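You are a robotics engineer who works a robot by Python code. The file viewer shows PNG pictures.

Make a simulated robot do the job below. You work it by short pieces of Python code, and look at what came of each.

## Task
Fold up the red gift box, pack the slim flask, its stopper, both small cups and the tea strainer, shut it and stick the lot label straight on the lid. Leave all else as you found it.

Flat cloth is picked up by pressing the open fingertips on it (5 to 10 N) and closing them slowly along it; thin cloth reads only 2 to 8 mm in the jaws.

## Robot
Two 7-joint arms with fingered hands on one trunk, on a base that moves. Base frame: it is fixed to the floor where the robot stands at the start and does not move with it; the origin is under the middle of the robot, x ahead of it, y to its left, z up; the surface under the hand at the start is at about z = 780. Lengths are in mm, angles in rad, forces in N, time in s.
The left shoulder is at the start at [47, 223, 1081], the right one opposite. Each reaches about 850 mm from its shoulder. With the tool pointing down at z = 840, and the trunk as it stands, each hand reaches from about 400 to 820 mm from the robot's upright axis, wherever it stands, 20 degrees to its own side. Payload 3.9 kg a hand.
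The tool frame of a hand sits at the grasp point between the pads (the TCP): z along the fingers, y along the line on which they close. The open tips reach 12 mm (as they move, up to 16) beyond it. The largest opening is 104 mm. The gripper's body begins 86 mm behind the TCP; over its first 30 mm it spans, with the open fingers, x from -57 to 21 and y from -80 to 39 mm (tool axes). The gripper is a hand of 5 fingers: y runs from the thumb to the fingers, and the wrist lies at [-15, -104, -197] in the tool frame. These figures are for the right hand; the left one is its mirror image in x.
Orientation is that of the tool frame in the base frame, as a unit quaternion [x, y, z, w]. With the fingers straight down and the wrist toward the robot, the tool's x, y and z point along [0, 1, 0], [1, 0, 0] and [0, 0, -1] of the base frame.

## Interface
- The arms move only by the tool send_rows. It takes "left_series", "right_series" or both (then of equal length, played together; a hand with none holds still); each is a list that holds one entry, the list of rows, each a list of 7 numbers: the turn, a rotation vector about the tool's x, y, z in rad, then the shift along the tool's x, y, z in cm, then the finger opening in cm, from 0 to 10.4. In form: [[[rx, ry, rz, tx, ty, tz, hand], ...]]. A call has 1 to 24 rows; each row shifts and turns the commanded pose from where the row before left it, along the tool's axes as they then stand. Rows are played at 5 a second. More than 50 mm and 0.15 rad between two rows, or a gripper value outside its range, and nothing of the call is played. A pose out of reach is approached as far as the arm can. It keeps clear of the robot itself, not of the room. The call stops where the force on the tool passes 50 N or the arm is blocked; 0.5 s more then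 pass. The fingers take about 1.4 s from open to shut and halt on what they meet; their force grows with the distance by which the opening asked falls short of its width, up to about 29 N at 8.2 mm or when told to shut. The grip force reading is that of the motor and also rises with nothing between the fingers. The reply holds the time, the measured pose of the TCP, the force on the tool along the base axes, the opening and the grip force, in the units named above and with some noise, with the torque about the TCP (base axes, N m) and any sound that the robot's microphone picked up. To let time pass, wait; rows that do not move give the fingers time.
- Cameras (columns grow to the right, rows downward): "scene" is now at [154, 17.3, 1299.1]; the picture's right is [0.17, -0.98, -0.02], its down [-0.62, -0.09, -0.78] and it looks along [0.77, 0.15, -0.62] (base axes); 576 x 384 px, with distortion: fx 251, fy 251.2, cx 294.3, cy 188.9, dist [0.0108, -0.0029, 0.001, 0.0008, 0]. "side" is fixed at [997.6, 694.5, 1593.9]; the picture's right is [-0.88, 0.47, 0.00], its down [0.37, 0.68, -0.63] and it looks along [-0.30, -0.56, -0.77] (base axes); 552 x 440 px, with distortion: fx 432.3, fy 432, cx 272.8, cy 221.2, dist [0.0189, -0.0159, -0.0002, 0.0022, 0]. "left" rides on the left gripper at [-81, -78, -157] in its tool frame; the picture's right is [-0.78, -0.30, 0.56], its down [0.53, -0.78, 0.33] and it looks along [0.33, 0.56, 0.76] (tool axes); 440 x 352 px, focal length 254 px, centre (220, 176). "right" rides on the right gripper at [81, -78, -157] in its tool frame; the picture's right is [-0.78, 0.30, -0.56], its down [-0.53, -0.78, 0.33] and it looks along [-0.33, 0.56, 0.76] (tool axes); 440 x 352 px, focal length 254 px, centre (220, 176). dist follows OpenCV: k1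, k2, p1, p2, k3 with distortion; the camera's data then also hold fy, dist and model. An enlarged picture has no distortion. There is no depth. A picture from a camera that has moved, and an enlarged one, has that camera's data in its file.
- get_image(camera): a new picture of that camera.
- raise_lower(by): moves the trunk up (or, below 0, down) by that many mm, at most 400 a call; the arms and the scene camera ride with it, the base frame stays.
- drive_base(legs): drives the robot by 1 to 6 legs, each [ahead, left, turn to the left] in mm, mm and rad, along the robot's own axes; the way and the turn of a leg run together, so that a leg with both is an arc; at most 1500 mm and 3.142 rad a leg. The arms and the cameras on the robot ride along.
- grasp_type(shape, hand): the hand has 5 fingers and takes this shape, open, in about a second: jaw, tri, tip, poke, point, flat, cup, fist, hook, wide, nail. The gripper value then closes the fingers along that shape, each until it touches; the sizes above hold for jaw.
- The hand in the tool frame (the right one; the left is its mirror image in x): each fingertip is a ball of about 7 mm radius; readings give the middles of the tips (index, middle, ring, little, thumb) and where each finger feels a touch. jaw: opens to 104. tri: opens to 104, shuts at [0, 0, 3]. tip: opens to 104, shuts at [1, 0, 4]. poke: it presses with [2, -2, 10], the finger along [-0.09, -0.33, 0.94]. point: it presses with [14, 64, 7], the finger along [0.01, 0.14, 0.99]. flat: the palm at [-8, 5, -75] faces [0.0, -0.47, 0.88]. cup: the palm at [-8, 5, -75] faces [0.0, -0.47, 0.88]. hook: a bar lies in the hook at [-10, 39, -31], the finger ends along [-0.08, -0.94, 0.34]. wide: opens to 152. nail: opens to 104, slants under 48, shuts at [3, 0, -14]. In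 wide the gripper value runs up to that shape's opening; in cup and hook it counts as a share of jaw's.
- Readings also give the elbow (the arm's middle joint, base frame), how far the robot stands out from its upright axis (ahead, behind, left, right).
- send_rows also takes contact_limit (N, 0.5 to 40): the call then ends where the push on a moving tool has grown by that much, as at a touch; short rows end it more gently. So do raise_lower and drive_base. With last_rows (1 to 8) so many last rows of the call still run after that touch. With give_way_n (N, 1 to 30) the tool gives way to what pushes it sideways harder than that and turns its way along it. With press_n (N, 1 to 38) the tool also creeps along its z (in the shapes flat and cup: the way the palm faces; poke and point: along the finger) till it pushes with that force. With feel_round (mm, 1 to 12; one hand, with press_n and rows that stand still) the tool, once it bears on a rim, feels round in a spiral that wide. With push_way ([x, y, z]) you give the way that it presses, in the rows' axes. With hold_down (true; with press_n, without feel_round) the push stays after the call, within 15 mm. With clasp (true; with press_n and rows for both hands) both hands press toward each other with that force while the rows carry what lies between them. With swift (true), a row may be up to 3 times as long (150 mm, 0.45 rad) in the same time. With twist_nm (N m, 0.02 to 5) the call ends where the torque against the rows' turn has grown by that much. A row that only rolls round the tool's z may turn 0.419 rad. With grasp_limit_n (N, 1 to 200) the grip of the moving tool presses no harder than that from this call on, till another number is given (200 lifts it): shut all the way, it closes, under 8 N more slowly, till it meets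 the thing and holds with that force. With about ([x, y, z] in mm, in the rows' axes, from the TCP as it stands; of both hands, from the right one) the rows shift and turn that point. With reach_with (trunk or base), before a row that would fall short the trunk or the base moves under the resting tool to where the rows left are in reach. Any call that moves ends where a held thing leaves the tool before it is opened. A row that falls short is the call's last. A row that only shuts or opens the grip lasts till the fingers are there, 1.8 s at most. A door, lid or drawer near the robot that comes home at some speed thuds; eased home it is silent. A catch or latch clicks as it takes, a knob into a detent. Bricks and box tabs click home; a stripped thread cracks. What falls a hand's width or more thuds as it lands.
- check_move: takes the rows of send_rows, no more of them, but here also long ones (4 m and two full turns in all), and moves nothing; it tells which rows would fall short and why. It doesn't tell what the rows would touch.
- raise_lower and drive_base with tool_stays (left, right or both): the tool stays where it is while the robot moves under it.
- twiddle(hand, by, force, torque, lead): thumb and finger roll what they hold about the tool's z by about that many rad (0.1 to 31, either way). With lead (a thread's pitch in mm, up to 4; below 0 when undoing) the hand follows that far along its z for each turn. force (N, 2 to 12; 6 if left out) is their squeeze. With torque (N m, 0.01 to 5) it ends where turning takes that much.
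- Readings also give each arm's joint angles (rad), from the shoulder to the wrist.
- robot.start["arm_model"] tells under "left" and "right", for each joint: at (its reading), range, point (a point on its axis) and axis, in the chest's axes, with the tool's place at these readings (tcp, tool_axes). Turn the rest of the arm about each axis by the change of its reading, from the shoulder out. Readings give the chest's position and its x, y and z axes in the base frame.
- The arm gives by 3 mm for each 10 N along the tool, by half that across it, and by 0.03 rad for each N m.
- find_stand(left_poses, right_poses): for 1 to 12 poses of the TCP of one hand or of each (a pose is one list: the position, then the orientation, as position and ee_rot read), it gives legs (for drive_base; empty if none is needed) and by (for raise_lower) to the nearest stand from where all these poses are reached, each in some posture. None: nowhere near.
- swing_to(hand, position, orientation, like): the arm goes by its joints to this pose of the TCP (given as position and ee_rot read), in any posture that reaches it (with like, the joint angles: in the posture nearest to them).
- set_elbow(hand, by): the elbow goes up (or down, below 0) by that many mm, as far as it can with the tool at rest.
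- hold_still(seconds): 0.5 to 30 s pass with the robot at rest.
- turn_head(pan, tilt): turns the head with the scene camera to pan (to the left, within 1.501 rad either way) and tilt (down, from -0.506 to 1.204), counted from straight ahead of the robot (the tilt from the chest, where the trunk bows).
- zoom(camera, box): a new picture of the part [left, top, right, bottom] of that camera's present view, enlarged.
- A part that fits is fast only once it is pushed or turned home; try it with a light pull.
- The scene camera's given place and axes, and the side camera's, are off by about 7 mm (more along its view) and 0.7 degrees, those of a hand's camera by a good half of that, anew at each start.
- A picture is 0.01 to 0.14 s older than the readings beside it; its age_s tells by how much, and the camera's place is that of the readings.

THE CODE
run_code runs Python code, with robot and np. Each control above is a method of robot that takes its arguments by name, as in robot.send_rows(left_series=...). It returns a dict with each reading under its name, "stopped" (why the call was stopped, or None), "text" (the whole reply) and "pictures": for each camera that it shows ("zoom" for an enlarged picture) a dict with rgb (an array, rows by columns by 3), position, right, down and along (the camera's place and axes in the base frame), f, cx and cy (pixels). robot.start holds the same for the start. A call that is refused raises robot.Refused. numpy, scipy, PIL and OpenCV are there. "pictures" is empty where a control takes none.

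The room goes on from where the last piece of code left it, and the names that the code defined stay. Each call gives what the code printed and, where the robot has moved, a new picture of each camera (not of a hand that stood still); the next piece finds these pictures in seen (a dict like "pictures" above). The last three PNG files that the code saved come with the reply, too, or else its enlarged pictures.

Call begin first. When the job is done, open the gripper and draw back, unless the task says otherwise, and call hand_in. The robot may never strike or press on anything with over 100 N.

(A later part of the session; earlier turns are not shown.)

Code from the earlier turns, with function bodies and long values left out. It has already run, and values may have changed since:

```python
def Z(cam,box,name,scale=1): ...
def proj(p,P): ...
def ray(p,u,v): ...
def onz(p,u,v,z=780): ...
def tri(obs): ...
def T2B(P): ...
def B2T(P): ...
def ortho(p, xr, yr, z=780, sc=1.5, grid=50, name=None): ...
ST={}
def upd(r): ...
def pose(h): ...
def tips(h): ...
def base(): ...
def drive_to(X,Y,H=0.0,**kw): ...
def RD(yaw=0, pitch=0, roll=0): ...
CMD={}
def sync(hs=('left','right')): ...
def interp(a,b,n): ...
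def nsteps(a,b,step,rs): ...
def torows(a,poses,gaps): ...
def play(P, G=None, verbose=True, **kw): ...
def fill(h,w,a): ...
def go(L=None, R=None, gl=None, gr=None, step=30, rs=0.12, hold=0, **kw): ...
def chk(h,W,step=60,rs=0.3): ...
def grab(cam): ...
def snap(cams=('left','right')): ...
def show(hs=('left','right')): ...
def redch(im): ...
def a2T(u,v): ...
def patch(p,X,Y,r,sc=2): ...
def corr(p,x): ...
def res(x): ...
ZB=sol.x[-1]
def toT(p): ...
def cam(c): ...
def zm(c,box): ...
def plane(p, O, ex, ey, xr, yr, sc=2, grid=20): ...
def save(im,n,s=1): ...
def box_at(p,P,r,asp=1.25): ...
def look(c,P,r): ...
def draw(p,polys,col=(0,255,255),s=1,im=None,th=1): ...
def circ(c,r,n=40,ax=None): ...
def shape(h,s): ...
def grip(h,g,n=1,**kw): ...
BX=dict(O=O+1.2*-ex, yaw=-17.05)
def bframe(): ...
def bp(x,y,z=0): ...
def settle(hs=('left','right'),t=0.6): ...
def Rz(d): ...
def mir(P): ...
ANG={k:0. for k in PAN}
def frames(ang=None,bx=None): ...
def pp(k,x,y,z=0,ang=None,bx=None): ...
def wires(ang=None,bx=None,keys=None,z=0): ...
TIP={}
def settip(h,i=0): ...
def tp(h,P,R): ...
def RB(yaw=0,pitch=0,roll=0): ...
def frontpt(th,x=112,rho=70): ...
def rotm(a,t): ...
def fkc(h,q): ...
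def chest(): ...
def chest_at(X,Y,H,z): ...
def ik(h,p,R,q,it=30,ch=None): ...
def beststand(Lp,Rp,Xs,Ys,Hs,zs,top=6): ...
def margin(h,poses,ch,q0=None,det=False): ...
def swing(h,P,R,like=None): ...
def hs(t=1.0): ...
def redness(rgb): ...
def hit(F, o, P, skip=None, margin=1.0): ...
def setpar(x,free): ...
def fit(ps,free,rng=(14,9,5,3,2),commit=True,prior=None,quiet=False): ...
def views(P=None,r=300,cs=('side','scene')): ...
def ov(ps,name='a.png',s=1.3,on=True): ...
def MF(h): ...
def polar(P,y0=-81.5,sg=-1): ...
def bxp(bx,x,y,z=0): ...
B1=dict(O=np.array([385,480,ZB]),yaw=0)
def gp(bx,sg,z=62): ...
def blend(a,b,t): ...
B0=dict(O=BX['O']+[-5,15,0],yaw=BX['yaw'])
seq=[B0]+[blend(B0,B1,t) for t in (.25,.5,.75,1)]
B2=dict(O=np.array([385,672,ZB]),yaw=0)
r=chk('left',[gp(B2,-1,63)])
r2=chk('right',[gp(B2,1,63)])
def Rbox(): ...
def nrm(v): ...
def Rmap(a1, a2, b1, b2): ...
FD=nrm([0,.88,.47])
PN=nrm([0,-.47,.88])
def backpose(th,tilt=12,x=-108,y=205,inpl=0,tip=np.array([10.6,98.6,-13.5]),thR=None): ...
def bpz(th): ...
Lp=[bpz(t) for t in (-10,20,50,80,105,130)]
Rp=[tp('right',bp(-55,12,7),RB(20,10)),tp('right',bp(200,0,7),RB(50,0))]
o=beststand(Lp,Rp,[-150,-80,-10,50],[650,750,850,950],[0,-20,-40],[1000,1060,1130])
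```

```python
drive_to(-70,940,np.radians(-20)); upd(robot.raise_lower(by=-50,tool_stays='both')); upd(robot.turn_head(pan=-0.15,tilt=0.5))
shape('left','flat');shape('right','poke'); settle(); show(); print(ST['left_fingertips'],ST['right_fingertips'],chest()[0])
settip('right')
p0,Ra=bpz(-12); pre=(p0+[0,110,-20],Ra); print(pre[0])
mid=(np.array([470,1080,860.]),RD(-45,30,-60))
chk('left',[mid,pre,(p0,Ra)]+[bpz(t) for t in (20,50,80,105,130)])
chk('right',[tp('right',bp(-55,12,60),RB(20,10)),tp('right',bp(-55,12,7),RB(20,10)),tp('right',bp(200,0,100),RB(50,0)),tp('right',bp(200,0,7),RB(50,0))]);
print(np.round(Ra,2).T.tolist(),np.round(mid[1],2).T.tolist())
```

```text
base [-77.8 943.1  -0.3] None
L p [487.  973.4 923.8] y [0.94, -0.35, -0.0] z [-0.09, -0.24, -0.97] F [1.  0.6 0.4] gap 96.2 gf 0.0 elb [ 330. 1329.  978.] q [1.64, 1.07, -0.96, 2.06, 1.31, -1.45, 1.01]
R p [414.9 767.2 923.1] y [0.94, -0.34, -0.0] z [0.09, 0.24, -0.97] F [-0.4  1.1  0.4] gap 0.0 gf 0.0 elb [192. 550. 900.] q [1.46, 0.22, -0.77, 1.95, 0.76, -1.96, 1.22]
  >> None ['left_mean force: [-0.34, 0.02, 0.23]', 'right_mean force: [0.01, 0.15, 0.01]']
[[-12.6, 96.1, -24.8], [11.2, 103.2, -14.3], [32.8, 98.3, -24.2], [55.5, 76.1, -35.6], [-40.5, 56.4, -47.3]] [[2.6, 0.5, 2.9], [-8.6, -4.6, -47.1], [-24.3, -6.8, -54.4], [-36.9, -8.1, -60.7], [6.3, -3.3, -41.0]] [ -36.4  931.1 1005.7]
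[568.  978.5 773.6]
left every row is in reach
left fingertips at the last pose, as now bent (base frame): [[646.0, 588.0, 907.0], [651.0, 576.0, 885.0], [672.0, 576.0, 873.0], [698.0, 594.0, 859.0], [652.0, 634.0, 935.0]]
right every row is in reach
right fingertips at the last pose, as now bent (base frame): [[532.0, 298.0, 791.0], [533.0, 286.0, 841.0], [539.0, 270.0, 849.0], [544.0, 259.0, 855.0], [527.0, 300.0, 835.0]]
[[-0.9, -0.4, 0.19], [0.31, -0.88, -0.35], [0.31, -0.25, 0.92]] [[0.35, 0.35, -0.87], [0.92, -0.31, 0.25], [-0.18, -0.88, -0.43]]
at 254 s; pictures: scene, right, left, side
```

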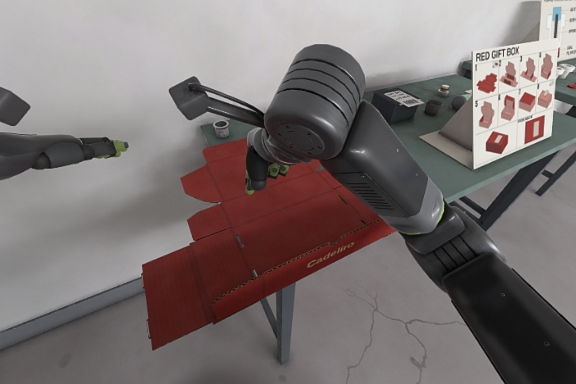

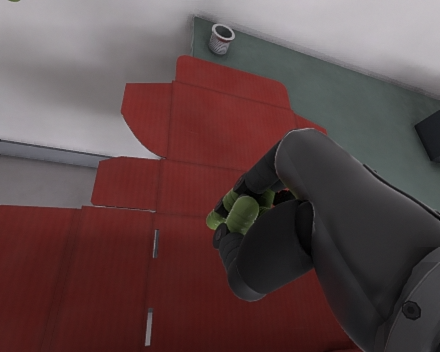

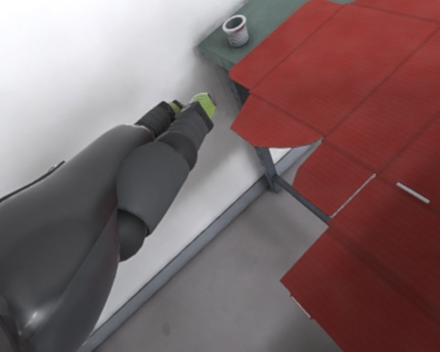

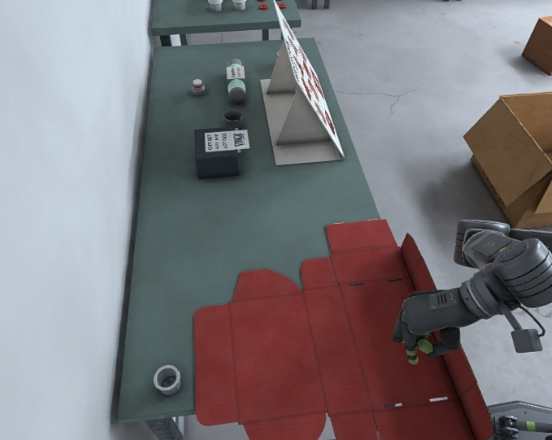

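```python
TIPF=np.array([11.2,103.2,-14.3])
def bpz(th,**k): return backpose(th,inpl=20*min(1,max(0,1-th/90)),tip=TIPF,thR=max(th,0),**k)
p0,Ra=bpz(-12); pre=(p0+[0,150,-10],Ra)
go(L=[(CMD['left'][0]+[0,90,0],None),mid,(pre[0]+[-20,30,40],Ra),pre],hold=2,rs=0.14)
Rh=RB(20,10)
go(R=tp('right',bp(-55,12,40),Rh),hold=2)
go(R=tp('right',bp(-55,12,0),Rh),contact_limit=3,step=10)
play({'right':[CMD['right']]*8},press_n=18,hold_down=True); print(tips('left'),tips('right')[0])
```

```text
L p [ 563.7 1022.8  781.2] y [0.34, -0.9, -0.28] z [0.1, -0.26, 0.96] F [ 0.5 -0.5 -0.8] gap 96.2 gf 0.1 elb [ 195. 1153.  693.] q [0.52, 0.2, 0.3, 1.08, 2.38, -1.4, 1.23]
  >> None ['left_mean force: [0.29, -0.19, -0.47]', 'right_mean force: [0.01, -0.2, 0.3]']
R p [395.8 723.1 826.8] y [0.92, 0.35, 0.18] z [0.16, 0.06, -0.98] F [-0.2  0.   0.8] gap 0.0 gf 0.0 elb [ 91. 459. 861.] q [1.27, 0.61, -0.88, 2.09, 0.92, -1.35, 0.49]
  >> None ['left_mean force: [0.07, -0.34, 0.15]', 'right_mean force: [0.08, -0.05, -0.19]']
R p [397.  723.8 794.3] y [0.92, 0.35, 0.18] z [0.16, 0.06, -0.98] F [0.3 0.1 1.3] gap 0.0 gf 0.0 elb [ 81. 463. 843.] q [1.19, 0.62, -0.91, 2.09, 0.85, -1.29, 0.48]
  >> stopped in row 4 (right hand): the force on the tool changed by as much as was asked; the commanded pose now lies on the row's line, as far along as the tool got ['right_touch: [[4.8, 3.4, 10.2], -, -, -, -]', "stopped in row 4 (right hand): the force on the tool changed by as much as was asked; the commanded pose now lies on the row's line, as far along as the tool got"]
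R p [395.4 723.5 793.5] y [0.92, 0.35, 0.19] z [0.18, 0.07, -0.98] F [ 0.9  1.1 16.3] gap 0.0 gf 0.1 elb [ 77. 463. 842.] q [1.18, 0.63, -0.91, 2.09, 0.84, -1.26, 0.48]
  >> None ['left_mean force: [-0.18, -0.03, 0.02]', 'right_mean force: [1.05, 0.65, 15.29]', 'right_still pressing with: 18', 'right_touch: [[4.8, 5.3, 11.4], -, -, -, -]']
[[604.1 945.7 732.3]
 [584.9 929.  740. ]
 [562.4 927.6 732.2]
 [532.5 942.6 727.5]
 [614.6 997.1 721.7]] [395.4 726.4 790.8]
at 268 s; pictures: scene, right, left, side
```

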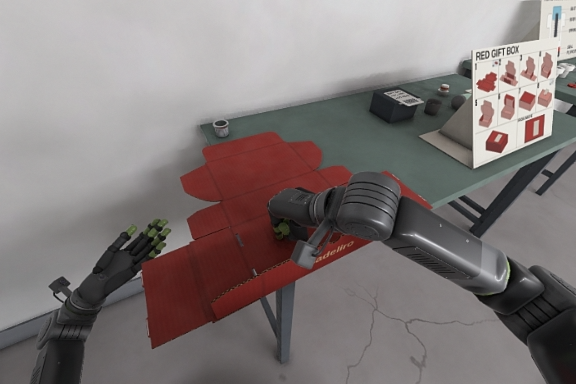

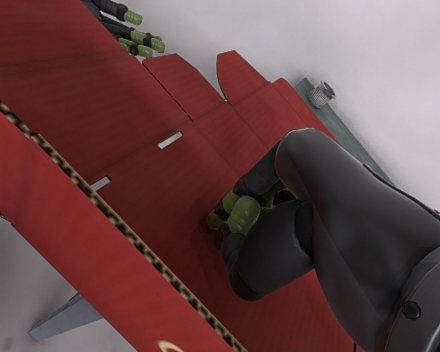

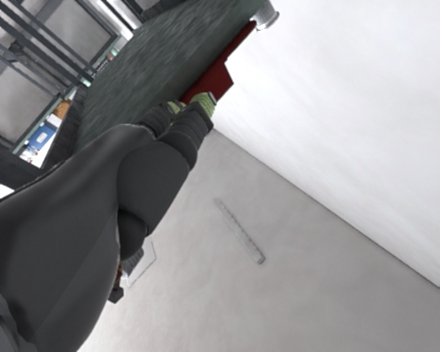

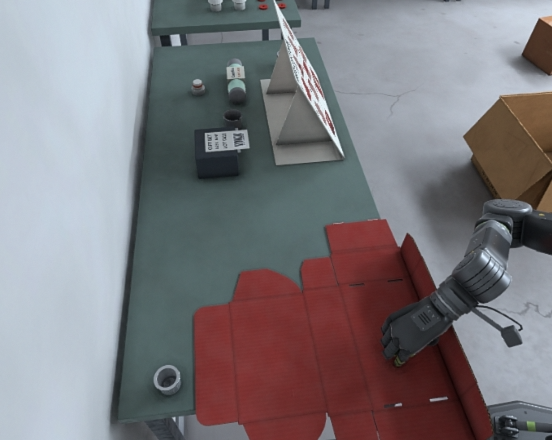

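```python
r=go(L=bpz(-12),contact_limit=4,step=20); print(tips('left')[1])
if not r['stopped']:
  for a in ((-4,4,12),(20,28,36,45)):
    r=go(L=[bpz(t) for t in a],hold=3,step=12,contact_limit=9,verbose=False)
    print(a[-1],polar(tips('left')[1],81.5,1),MF('left'),MF('right'),ST.get('left_touch'),r['stopped'])
    if r['stopped']: break
ANG['back']=42
ps=views(bp(0,60,80)); fit(ps,['X','Y','yaw','back','lid','tx'],rng=(18,10,5,3)); ov(ps); show(['left'])
```

```text
L p [563.8 872.7 793.9] y [0.34, -0.9, -0.28] z [0.1, -0.26, 0.96] F [-0.2  0.8 -0.4] gap 96.2 gf 0.0 elb [ 202. 1076.  700.] q [0.63, -0.03, 0.18, 1.05, 2.25, -1.23, 1.09]
  >> None ['right_still pressing with: 18', 'right_touch: [[5.3, 3.5, 11.1], -, -, -, -]']
[586.5 780.5 750.9]
12 (-105.2, 127.7, 4.7) [-0.1, 0.3, -1.8] [2.3, 2.0, 16.8] [[-13.0, 94.7, -19.6], [10.5, 105.8, -15.0], None, None, None] None
45 (-105.1, 125.6, 37.6) [1.8, 0.4, -2.3] [-5.8, -0.2, 19.0] [None, [10.7, 105.7, -14.3], None, None, None] None
fit n 567 med 0.36 O [386.1 670.3 784.9] yaw 0.57 tilt [0.7 0. ] {'back': (38.6, 0), 'lid': (5.2, 5)}
L p [526.  874.3 890.8] y [0.33, -0.94, -0.09] z [-0.64, -0.29, 0.71] F [ 1.2  0.8 -1.9] gap 0.0 gf 0.0 elb [ 312. 1097.  772.] q [1.0, 0.16, -0.0, 0.8, 2.24, -1.69, 0.68]
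  >> None ['left_mean force: [1.79, -0.26, -2.34]', 'left_touch: [-, [10.7, 105.7, -14.3], -, -, -]', 'right_mean force: [-5.46, 1.87, 18.99]', 'right_still pressing with: 18', 'right_touch: [[3.8, 6.5, 11.4], -, -, -, -]']
at 281 s; pictures: scene, left, side, a.png
```

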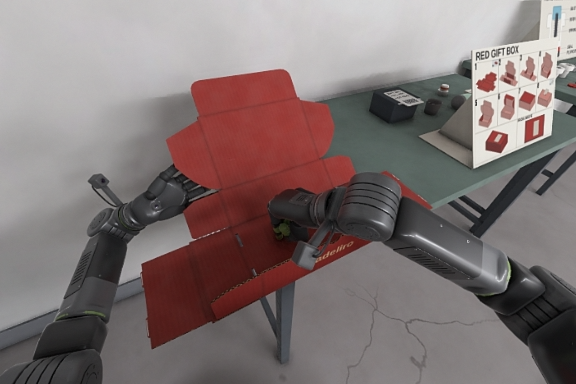

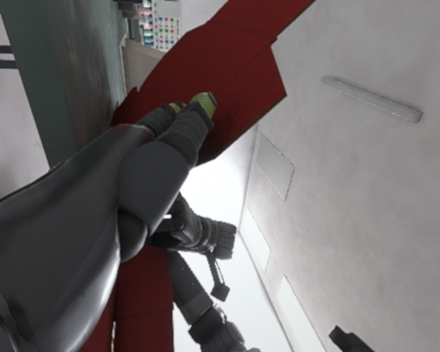

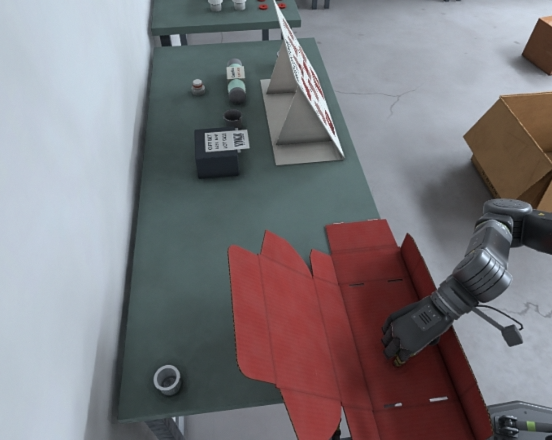

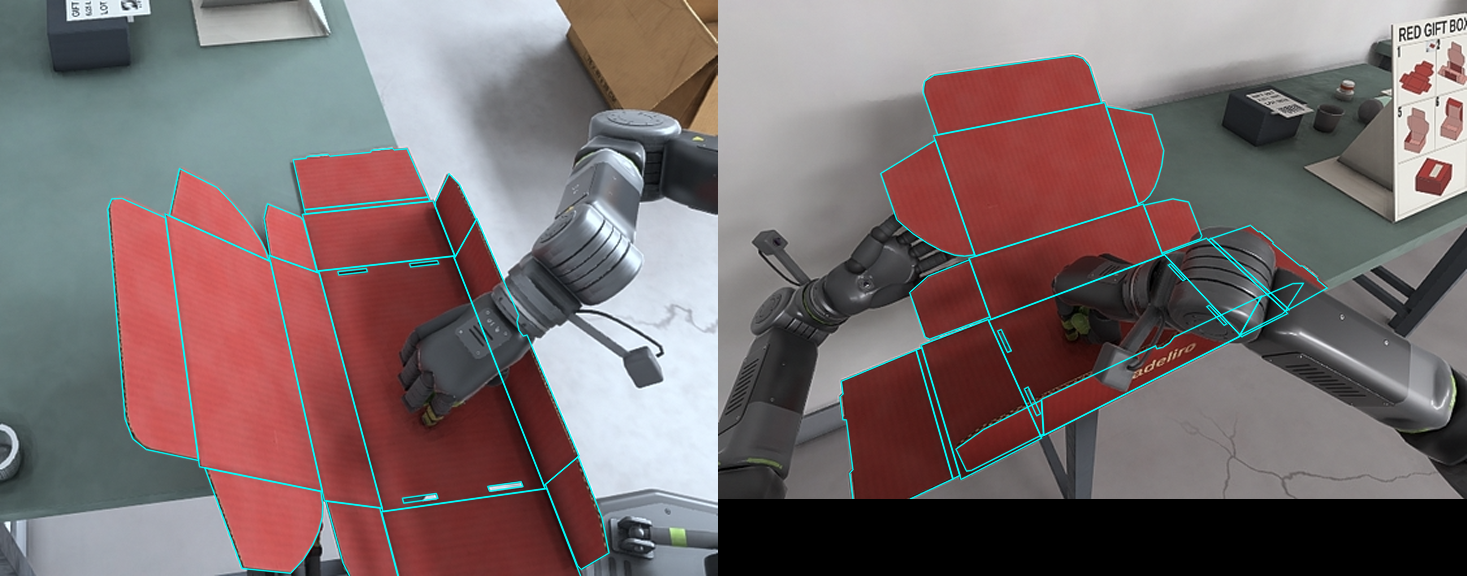

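```python
for a in ((55,65,75),(85,95,103),(90,75,60,48)):
    r=go(L=[bpz(t) for t in a],hold=3,step=14,contact_limit=9,verbose=False)
    print(a[-1],polar(tips('left')[1],81.5,1),MF('left'),MF('right'),ST.get('left_touch'),r['stopped'])
    if r['stopped']: break
ANG['back']=60;ANG['lid']=0;BX['tilt']=[0,0]
ps=views(bp(0,40,110),r=260); fit(ps,['X','Y','yaw','back','lid'],rng=(30,20,10,5,3)); ov(ps); show(['left'])
```

```text
75 (-105.0, 125.5, 68.7) [1.7, -0.3, -1.2] [-5.2, -0.1, 18.6] [None, [11.3, 104.3, -14.1], None, None, None] None
103 (-104.7, 125.8, 95.5) [1.6, -0.1, 0.5] [-5.4, -0.3, 19.3] [[-12.6, 95.0, -19.0], [11.6, 106.3, -15.8], [32.3, 96.3, -19.0], None, None] None
48 (-105.4, 124.7, 42.1) [0.3, 0.0, 0.1] [-4.7, -0.3, 18.6] [[-12.6, 95.0, -19.0], [11.6, 106.3, -15.8], [32.3, 96.3, -19.0], None, None] None
fit n 542 med 0.41 O [386.6 670.2 784.9] yaw 0.52 tilt [0 0] {'back': (58.9, 0), 'lid': (-0.2, 4)}
L p [519.6 874.3 896. ] y [0.32, -0.94, -0.08] z [-0.68, -0.29, 0.68] F [-0.2  0.2 -0.5] gap 0.0 gf 0.0 elb [ 317. 1101.  776.] q [1.01, 0.19, -0.06, 0.82, 2.27, -1.7, 0.65]
  >> None ['left_mean force: [0.28, -0.1, 0.1]', 'right_mean force: [-4.53, 1.44, 18.64]', 'right_still pressing with: 18', 'right_touch: [[3.7, 6.9, 10.6], -, -, -, -]']
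at 295 s; pictures: scene, left, side, a.png
```

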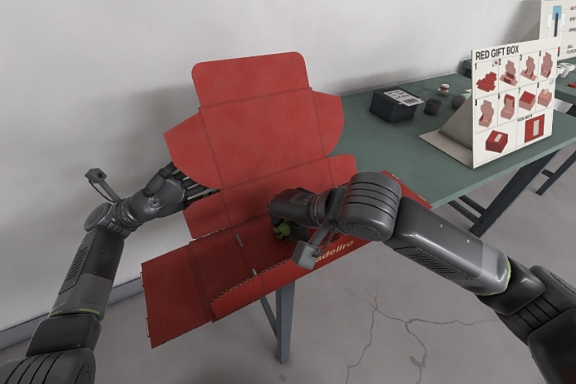

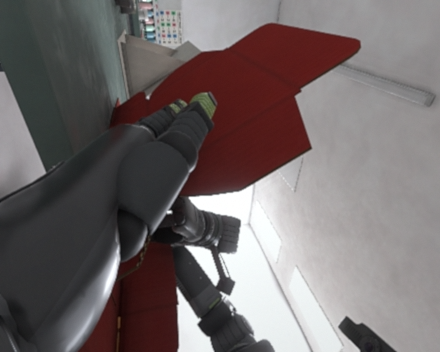

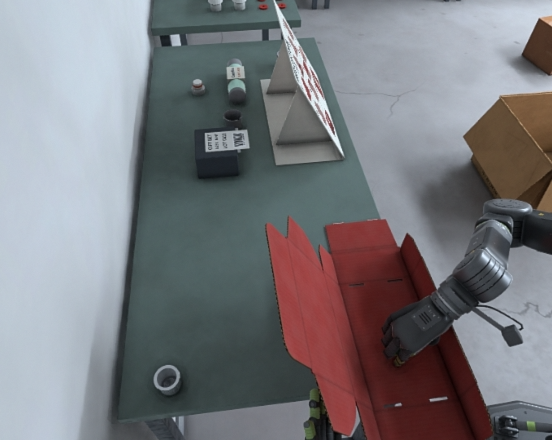

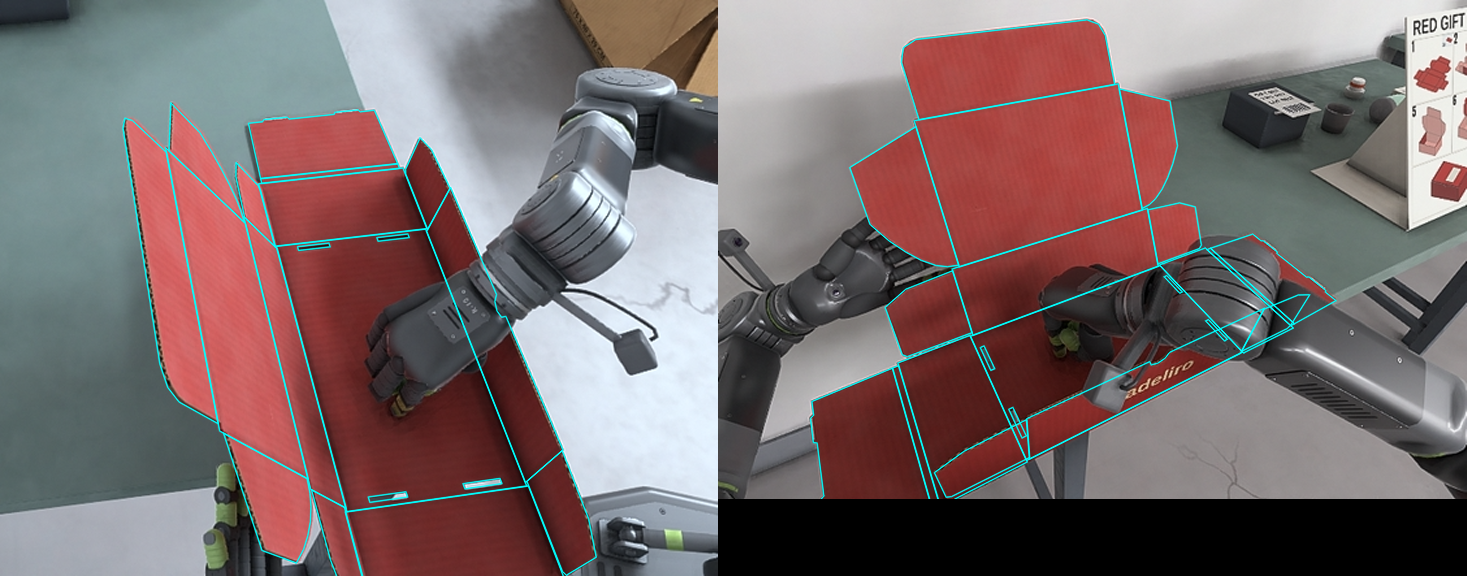

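```python
settle(['right'])
Rh2=RB(50,0)
go(R=[(CMD['right'][0]+[0,0,25],None),tp('right',bp(100,0,70),RB(35,0)),tp('right',bp(255,5,40),Rh2)],hold=2)
go(R=tp('right',bp(255,5,0),Rh2),contact_limit=3,step=10,verbose=False)
play({'right':[CMD['right']]*8},press_n=18,hold_down=True); print(tips('right')[0],bp(255,5,7))
for a in ((60,75,90,100),(110,120),(129,)):
    r=go(L=[bpz(t) for t in a],hold=3,step=14,contact_limit=7,verbose=False)
    print(a[-1],polar(tips('left')[1],81.5,1),MF('left'),MF('right'),ST.get('left_touch'),r['stopped'])
    if r['stopped']: break
ANG['back']=126;ANG['lid']=3
ps=views(bp(0,0,110),r=260); fit(ps,['X','Y','yaw','back','lid'],rng=(15,8,4,3)); ov(ps,'b.png')
go(L=[bpz(t) for t in (115,100,85,72)],hold=5,step=14,contact_limit=7)
ANG['back']=88;ANG['lid']=0
ps=views(bp(0,0,110),r=260); fit(ps,['X','Y','yaw','back','lid'],rng=(25,15,8,4,3)); ov(ps)
```

```text
R p [396.8 412.3 821.9] y [0.64, 0.77, -0.02] z [-0.02, -0.01, -1.0] F [-0.2 -0.7 -0.7] gap 0.0 gf 0.1 elb [ 73. 425. 928.] q [1.48, 0.76, -0.73, 1.03, 1.59, -1.64, -1.03]
  >> None ['left_mean force: [-0.07, 0.21, 0.04]', 'right_mean force: [-0.01, -0.32, 0.0]']
R p [397.4 410.2 793.1] y [0.64, 0.77, -0.01] z [-0.0, -0.0, -1.0] F [ 3.9  2.3 18.1] gap 0.0 gf 0.2 elb [ 68. 423. 916.] q [1.43, 0.78, -0.75, 1.02, 1.62, -1.58, -1.08]
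  >> None ['left_mean force: [-0.01, -0.11, -0.08]', 'right_mean force: [2.57, 2.8, 14.77]', 'right_still pressing with: 18', 'right_touch: [[4.3, 3.5, 10.4], -, -, -, -]']
[395.1 412.1 790.2] [393.9 415.3 791.9]
100 (-104.9, 125.2, 92.0) [1.2, 0.1, 0.1] [1.8, 2.0, 16.7] [None, [10.2, 104.0, -14.0], None, None, None] None
120 (-104.1, 123.3, 112.4) [1.1, 0.2, 0.6] [0.8, 2.4, 18.1] [None, [11.3, 104.3, -13.2], None, None, None] None
129 (-104.8, 124.7, 120.6) [1.3, -0.6, 1.1] [-0.3, 2.6, 18.6] [[-11.9, 93.0, -18.6], None, None, None, None] None
fit n 501 med 0.54 O [385.4 670.3 784.9] yaw 0.82 tilt [0 0] {'back': (122.1, 35), 'lid': (4.4, 2)}
L p [472.5 870.8 916.3] y [0.29, -0.96, -0.03] z [-0.9, -0.29, 0.32] F [ 0.3 -0.2  0.3] gap 0.0 gf 0.1 elb [ 332. 1127.  792.] q [1.06, 0.28, -0.18, 1.01, 2.19, -1.74, 0.5]
  >> None ['left_mean force: [0.03, -0.01, 0.0]', 'right_mean force: [2.16, 2.14, 16.33]', 'right_still pressing with: 18', 'right_touch: [[7.2, -6.2, 7.2], -, -, -, -]']
fit n 617 med 0.51 O [383.4 661.4 784.9] yaw -0.8 tilt [0 0] {'back': (87.9, 36), 'lid': (1.2, 1)}
at 322 s; pictures: scene, right, left, side, b.png, a.png
```

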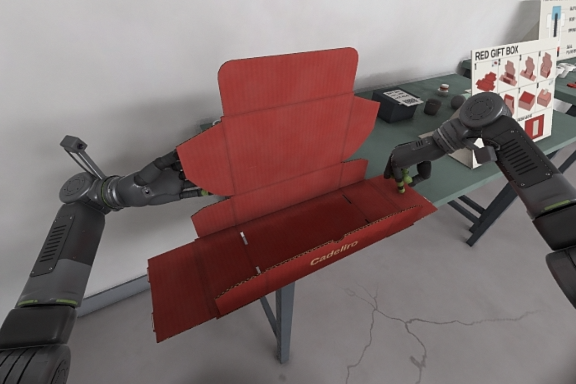

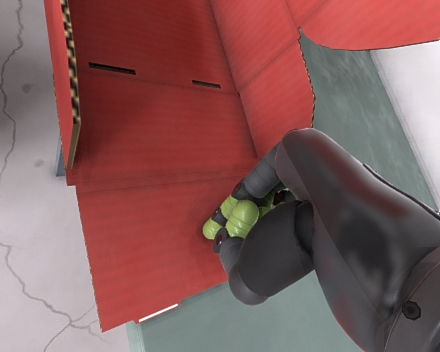

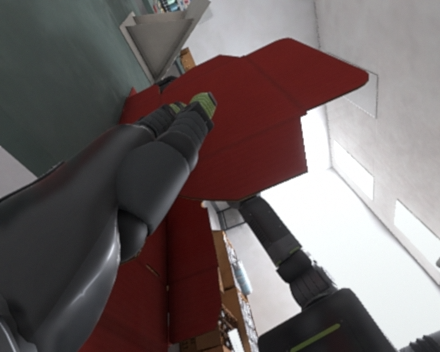

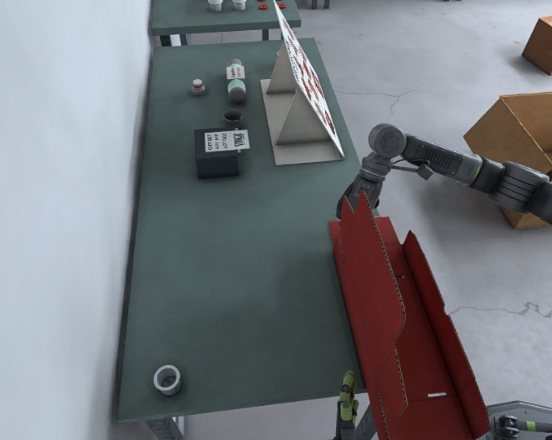

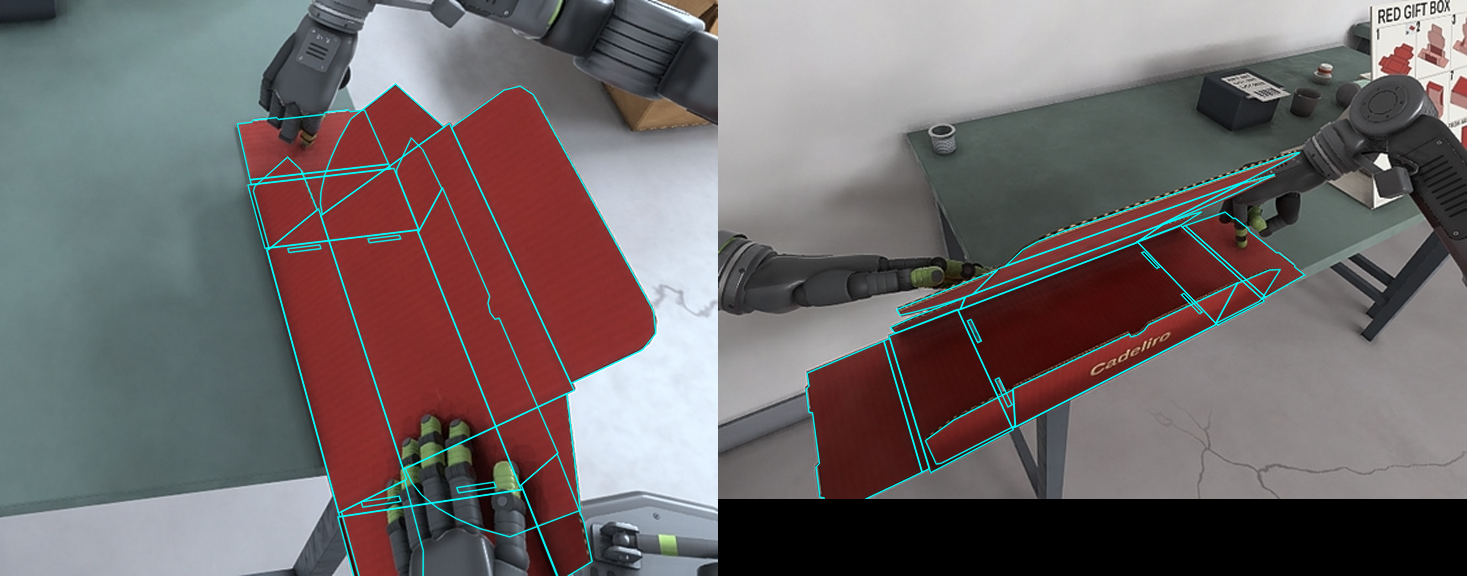

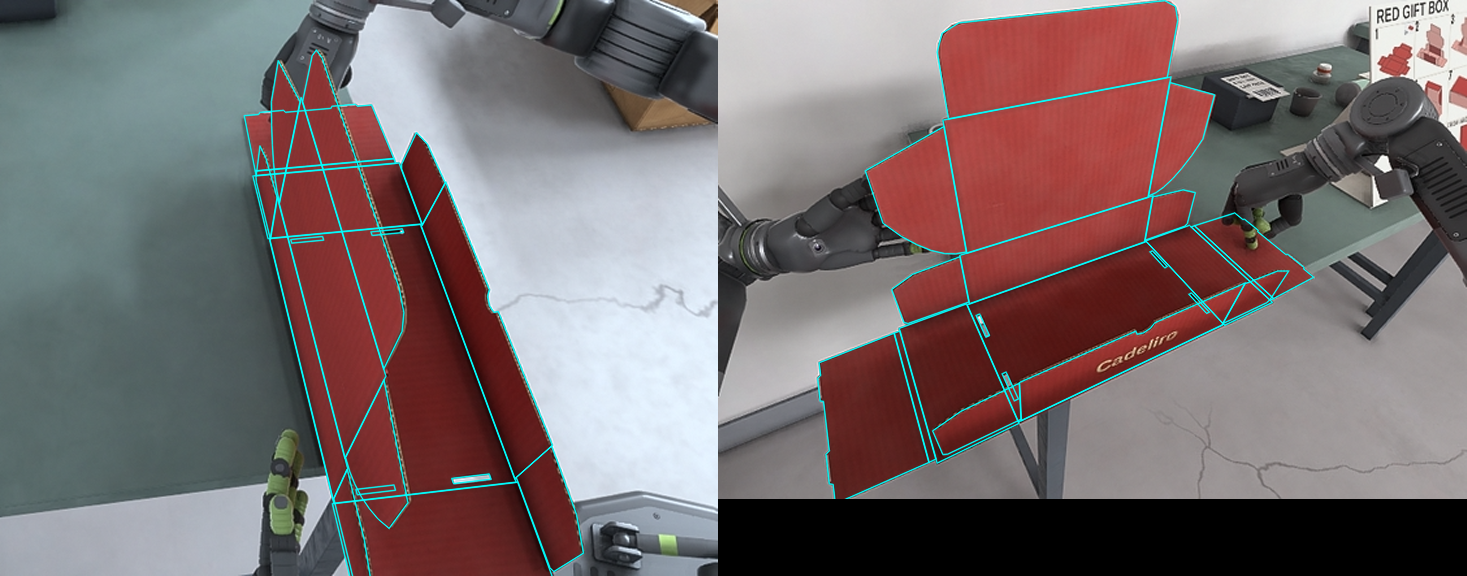

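```python
settle()
go(R=[(CMD['right'][0]+[0,0,25],None),tp('right',bp(200,0,110),RB(40,0))],verbose=False)
go(L=[(CMD['left'][0]+[10,150,10],None),(np.array([450,1030,960.]),RD(-60,20,-45)),(np.array([430,1000,930.]),RD(-75,30,0))],hold=2)
shape('left','poke'); settle(); settip('left'); print(TIP)
def earpt(k,phi,rho=62,h=32,off=9):
    sx=-1 if k[-1]=='L' else 1; sy=-1 if k[1]=='f' else 1
    return pp(k,sx*(131+rho),sy*(81.5+h),-1.5-off,{k:phi})
def earL(k,phi,**kw):
    yaw=-50 if k=='efL' else np.interp(phi,[0,130],[-90,-60])
    return tp('left',earpt(k,phi,**kw),RB(yaw,35))
ps=views(bp(0,0,110),r=260); fit(ps,['X','Y','yaw','back','lid','front'],rng=(8,4,3)); ov(ps)
Rh=RB(20,5)
chk('right',[tp('right',bp(30,30,110),Rh),tp('right',bp(30,30,7),Rh)])
for k in('efL','ebL'): chk('left',[earL(k,p_) for p_ in(-10,30,60,90,130)])
```

```text
!! off right 11.3 0.004
L p [ 429.9 1000.6  931. ] y [0.24, -0.83, 0.5] z [0.13, -0.48, -0.87] F [ 0.2  0.3 -0.1] gap 0.0 gf 0.2 elb [ 261. 1316.  807.] q [0.7, 0.83, 0.21, 2.18, 1.64, -1.39, -0.23]
  >> None ['left_mean force: [0.16, 0.01, 0.37]', 'right_mean force: [0.01, 0.04, -0.29]']
{'left': array([-2.4,  0.1,  2.2]), 'right': array([2.6, 0.5, 2.9])}
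fit n 619 med 0.49 O [385.6 665.7 784.9] yaw 0.42 tilt [0 0] {'back': (87.2, 36), 'lid': (1.9, 2), 'front': (87.8, 76)}
right every row is in reach
right fingertips at the last pose, as now bent (base frame): [[618.0, 440.0, 792.0], [609.0, 428.0, 841.0], [605.0, 412.0, 849.0], [603.0, 400.0, 855.0], [611.0, 443.0, 835.0]]
left left hand would fall short: row 1, 2, 3, 4, 5 (row 1: joint 4 at its end (1 is at the shoulder); short by 149.0 mm and 0.279 rad; another posture of the arm reaches the last pose; with reach_with the robot looks for a place from which the rows are in reach)
left fingertips at the last pose, as now bent (base frame): [[609.0, 583.0, 816.0], [609.0, 617.0, 854.0], [621.0, 629.0, 859.0], [631.0, 636.0, 863.0], [594.0, 607.0, 849.0]]
left every row is in reach
left fingertips at the last pose, as now bent (base frame): [[664.0, 561.0, 816.0], [670.0, 595.0, 855.0], [684.0, 604.0, 860.0], [695.0, 610.0, 864.0], [653.0, 587.0, 850.0]]
at 332 s; pictures: scene, right, left, side, a.png
```

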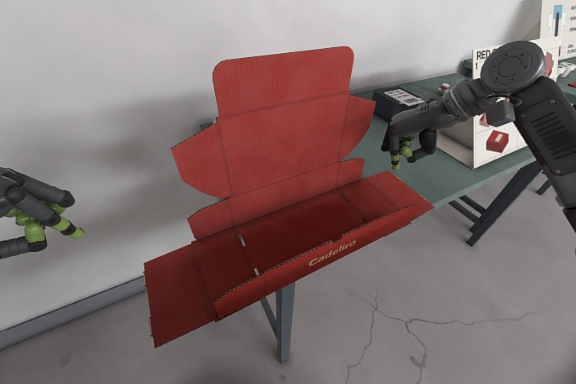

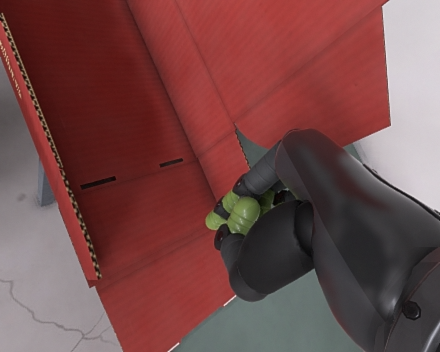

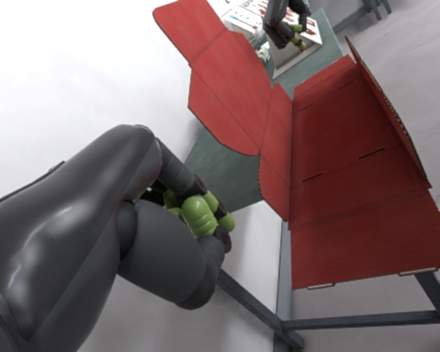

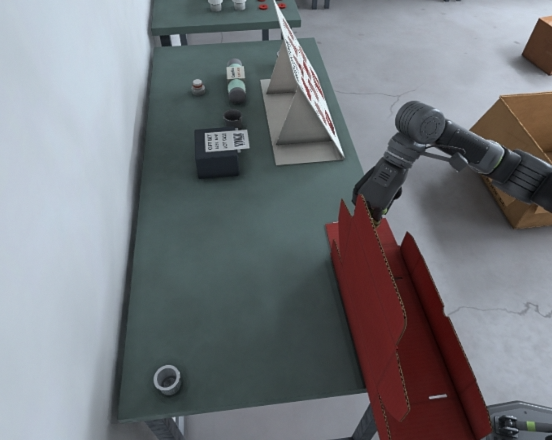

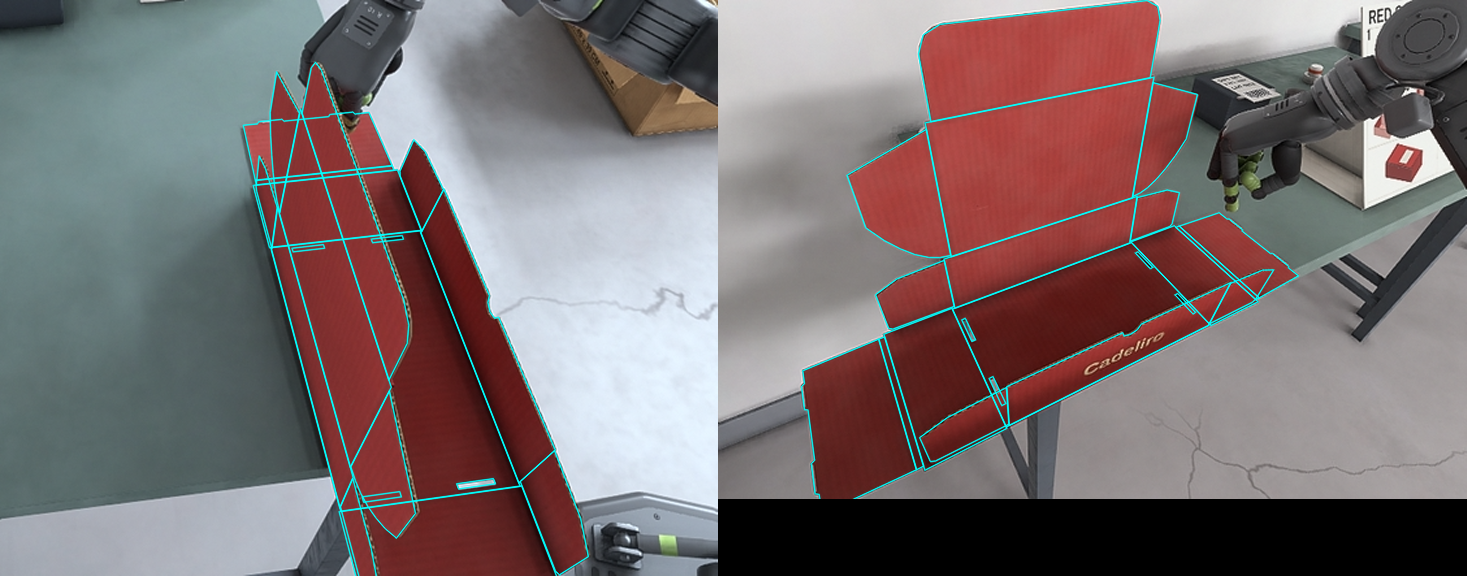

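```python
FDIR={'right':nrm([-.09,-.33,.94]),'left':nrm([.09,-.33,.94])}
def Rhold(h,yaw):
    a=np.radians(BX['yaw']+yaw); return Rmap(FDIR[h],[0,1,0],[0,0,-1],[np.cos(a),np.sin(a),0])
def hold(h,x,y,yaw,N=14,pre=None):
    R=Rhold(h,yaw); key={'left':'L','right':'R'}[h]
    go(**{key:(pre or [])+[tp(h,bp(x,y,28),R)]},hold=2,verbose=False)
    go(**{key:tp(h,bp(x,y,0),R)},contact_limit=3,step=10,verbose=False)
    play({h:[CMD[h]]*8},press_n=N,hold_down=True)
def release(h,up=25):
    key={'left':'L','right':'R'}[h]
    play({h:[CMD[h]]*8},press_n=1,verbose=False)
    go(**{key:(CMD[h][0]+[0,0,up],None)},step=8,hold=3,verbose=False); sync([h])
def tobox(P): return Rbox().T@(np.asarray(P)-BX['O'])
hold('right',30,30,20,pre=[tp('right',bp(60,20,110),Rhold('right',20))])
Re=RB(-90,35)
go(L=[tp('left',bp(-290,120,60),Re),tp('left',bp(-250,115,34),Re)],hold=1,verbose=False)
r=go(L=earL('ebL',-20),contact_limit=4,step=15); print(tobox(tips('left')[0]))
for a in ((-5,10,20),(32,45),(60,75,90)):
    r=go(L=[earL('ebL',t) for t in a],hold=3,step=10,contact_limit=5,verbose=False)
    print(a[-1],tobox(tips('left')[0]),MF('left'),MF('right'),ST.get('left_touch'),r['stopped'])
    if r['stopped']: break
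ANG['ebL']=88
ps=views(bp(-60,0,110),r=220); fit(ps,['X','Y','yaw','back','lid'],rng=(14,8,4,3)); ov(ps)
```

```text
R p [416.1 630.6 791.5] y [0.88, 0.33, 0.34] z [0.29, 0.2, -0.94] F [-3.1 -0.3 14.1] gap 0.0 gf 0.1 elb [  9. 431. 842.] q [1.04, 0.83, -0.74, 1.94, 1.13, -0.92, 0.13]
  >> None ['left_mean force: [0.0, 0.11, -0.06]', 'right_mean force: [-2.66, 0.53, 11.9]', 'right_still pressing with: 14', 'right_touch: [[2.2, 2.7, 10.0], -, -, -, -]']
L p [499.9 855.3 814.6] y [0.01, -0.82, 0.57] z [0.0, -0.57, -0.82] F [0.2 0.6 1. ] gap 0.0 gf 0.1 elb [ 293. 1197.  762.] q [0.84, 0.45, -0.2, 1.68, 1.53, -1.28, -0.77]
  >> None ['right_still pressing with: 14', 'right_touch: [[2.8, -1.9, 9.3], -, -, -, -]']
[-188.2  114.6   26.4]
20 [-193.    71.7   30.6] [0.7, -0.1, -0.2] [3.3, 2.1, 13.7] [[-9.8, 11.8, -24.9], None, None, None, None] None
45 [-180.1   44.4   31.6] [0.5, 0.8, -0.0] [2.4, 1.4, 14.0] [[-8.6, 4.2, 5.5], None, None, None, None] None
90 [-140.4   20.3   31.6] [-0.1, 0.9, 0.3] [1.1, 2.8, 13.9] [[-5.1, 8.3, 4.0], None, None, None, None] None
fit n 470 med 0.64 O [382.  664.4 784.9] yaw 1.32 tilt [0 0] {'back': (90.0, 43), 'lid': (1.3, 1)}
at 354 s; pictures: scene, right, left, side, a.png
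```

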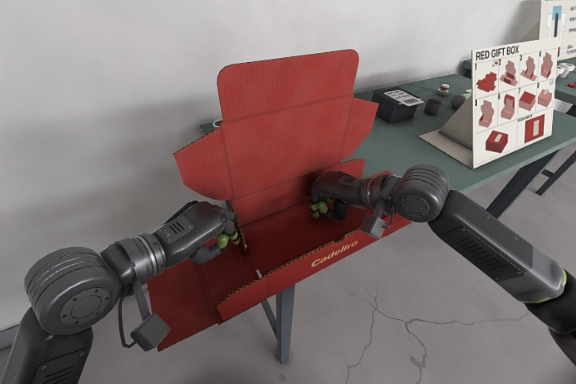

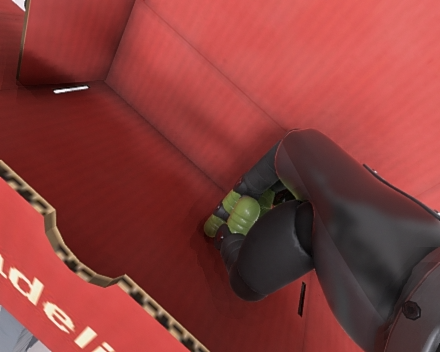

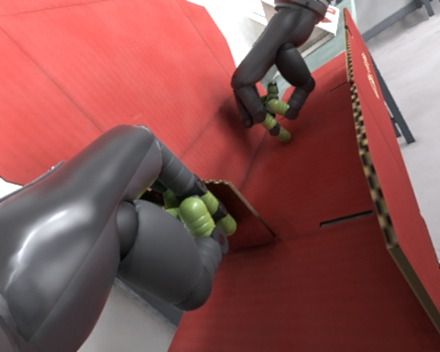

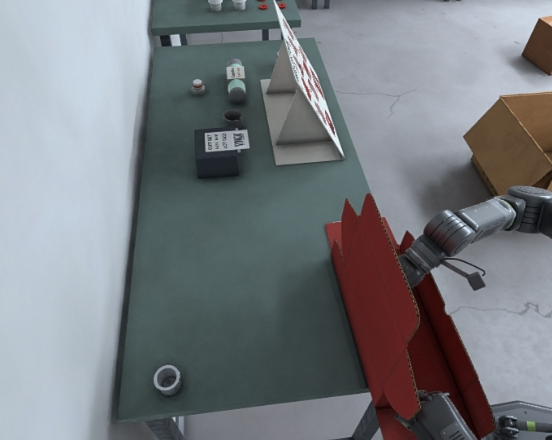

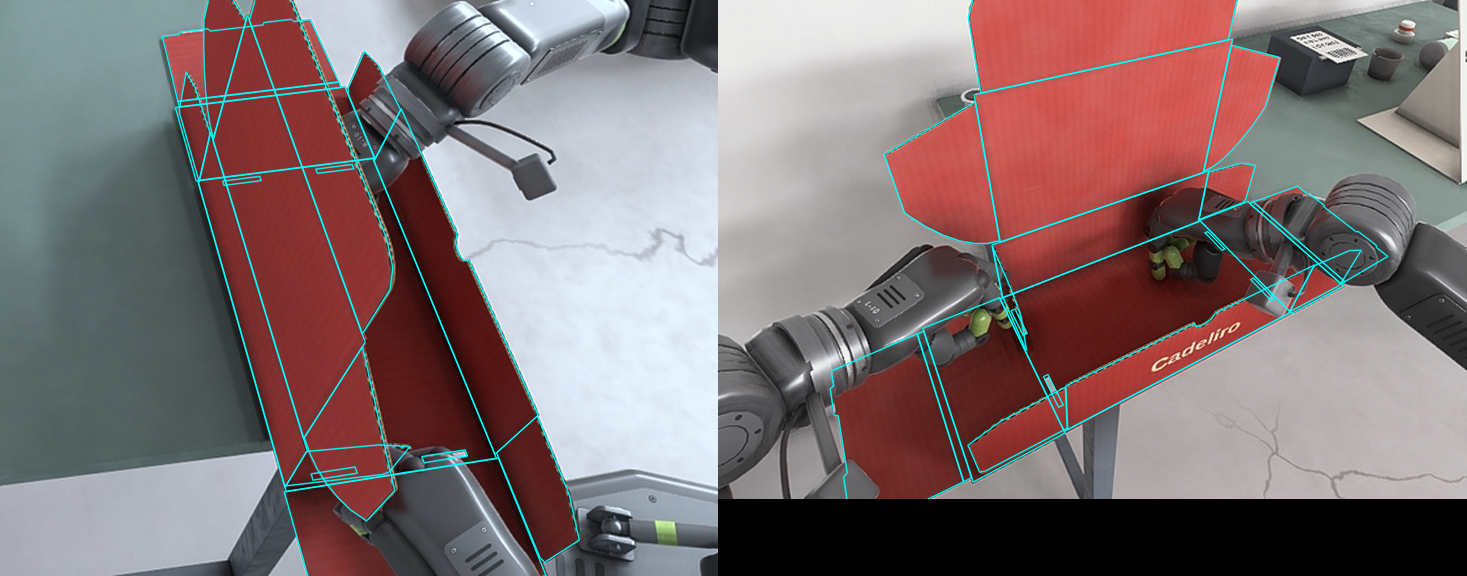

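```python
for a in ((100,115,128),(110,90,70,55)):
    r=go(L=[earL('ebL',t) for t in a],hold=4,step=10,contact_limit=5,verbose=False)
    print(a[-1],tobox(tips('left')[0]),MF('left'),MF('right'),ST.get('left_touch'),r['stopped'])
    if r['stopped']: break
go(L=(CMD['left'][0]+[0,50,30],None),hold=2,verbose=False)
ANG['ebL']=90
ps=views(bp(-60,0,110),r=220); fit(ps,['X','Y','yaw','back','lid'],rng=(8,4,3))
qs=[look('scene',bp(-131,20,40),90),look('left',bp(-131,20,40),90),look('right',bp(-131,20,40),70)]; ov(qs,s=1)
```

```text
128 [-134.3   21.7   30.6] [-0.1, 0.9, 0.3] [1.1, 2.8, 13.9] [None, [10.5, 31.0, -22.8], None, None, None] stopped in row 3 (left hand): the force on the tool changed by as much as was asked; the commanded pose now lies on the row's line, as far along as the tool got
fit n 478 med 0.64 O [381.9 664.2 784.9] yaw 1.34 tilt [0 0] {'back': (87.2, 38), 'lid': (1.5, 2)}
at 357 s; pictures: scene, left, side, a.png
```

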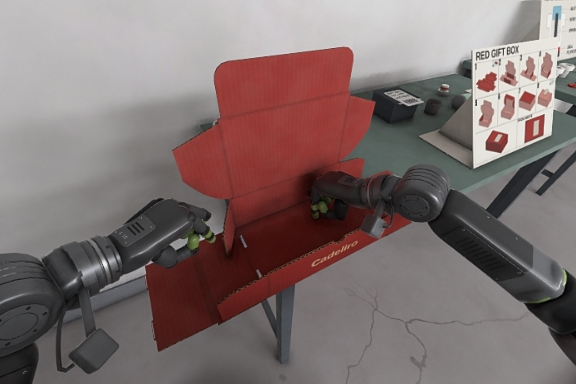

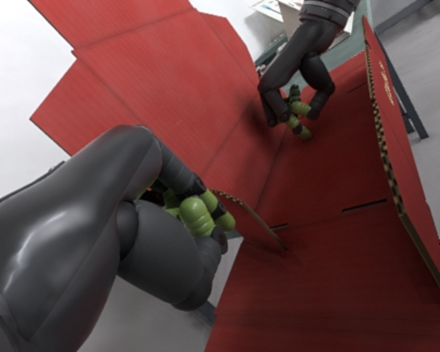

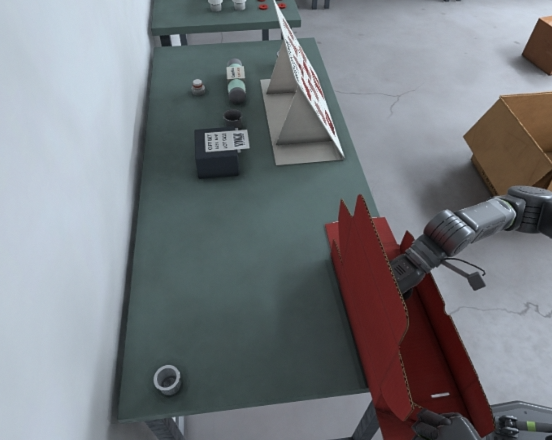

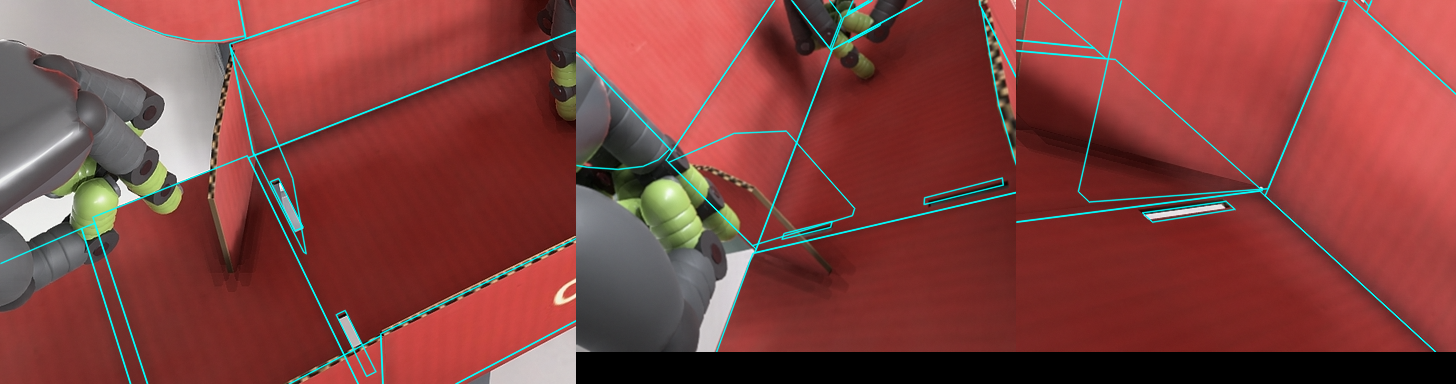

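```python
go(L=(CMD['left'][0]+[-20,70,20],None),verbose=False)
shape('left','point'); settle(['left']); settip('left'); print(TIP['left'])
def earL(k,phi,**kw):
    yaw=-70 if k=='efL' else np.interp(phi,[0,130],[-90,-65])
    return tp('left',earpt(k,phi,**kw),RB(yaw,20))
go(L=[tp('left',bp(-230,30,50),RB(-78,20)),earL('ebL',45,rho=60,h=36)],step=15,hold=1,contact_limit=4)
for a in ((60,75,88),(94,),(100,),(106,),(112,)):
    r=go(L=[earL('ebL',t,rho=60,h=36) for t in a],hold=5,step=10,contact_limit=5,verbose=False)
    print(a[-1],tobox(tips('left')[0]),MF('left'),MF('right'),ST.get('left_touch'),r['stopped'])
    if r['stopped']: break
ANG['ebL']=a[-1]
qs=[look('scene',bp(-131,20,40),90),look('left',bp(-131,20,40),90),look('right',bp(-131,20,40),70)]; ov(qs,s=1)
```

```text
[-14.1  61.7   0.2]
L p [428.2 904.5 801.1] y [0.17, -0.93, 0.34] z [0.06, -0.34, -0.94] F [ 0.4 -0.2  0.2] gap 96.0 gf 0.0 elb [ 263. 1253.  761.] q [0.7, 0.6, -0.19, 2.1, 1.27, -1.36, -0.34]
  >> None ['right_still pressing with: 14', 'right_touch: [[2.7, -5.9, 8.0], -, -, -, -]']
88 [-142.1   26.5   38.7] [-0.4, 0.7, 0.3] [0.3, 1.8, 13.8] [[-19.0, 69.4, 4.9], None, None, None, None] None
94 [-137.1   26.    37.1] [-0.0, 0.6, -0.2] [0.3, 1.7, 14.1] [[-18.2, 67.8, 6.7], None, None, None, None] None
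100 [-128.4   23.9   37.3] [0.2, 0.6, -0.1] [0.3, 2.2, 14.2] [[-20.0, 68.8, 5.2], None, None, None, None] None
106 [-122.3   26.9   39.5] [0.1, 0.7, -0.4] [0.1, 2.1, 14.4] [[-11.2, 69.8, 5.3], None, None, None, None] None
112 [-115.1   27.2   38.3] [-0.4, 0.6, 0.2] [0.6, 1.9, 13.9] [[-10.8, 69.9, 4.7], None, None, None, None] None
at 376 s; pictures: scene, left, side, a.png
```

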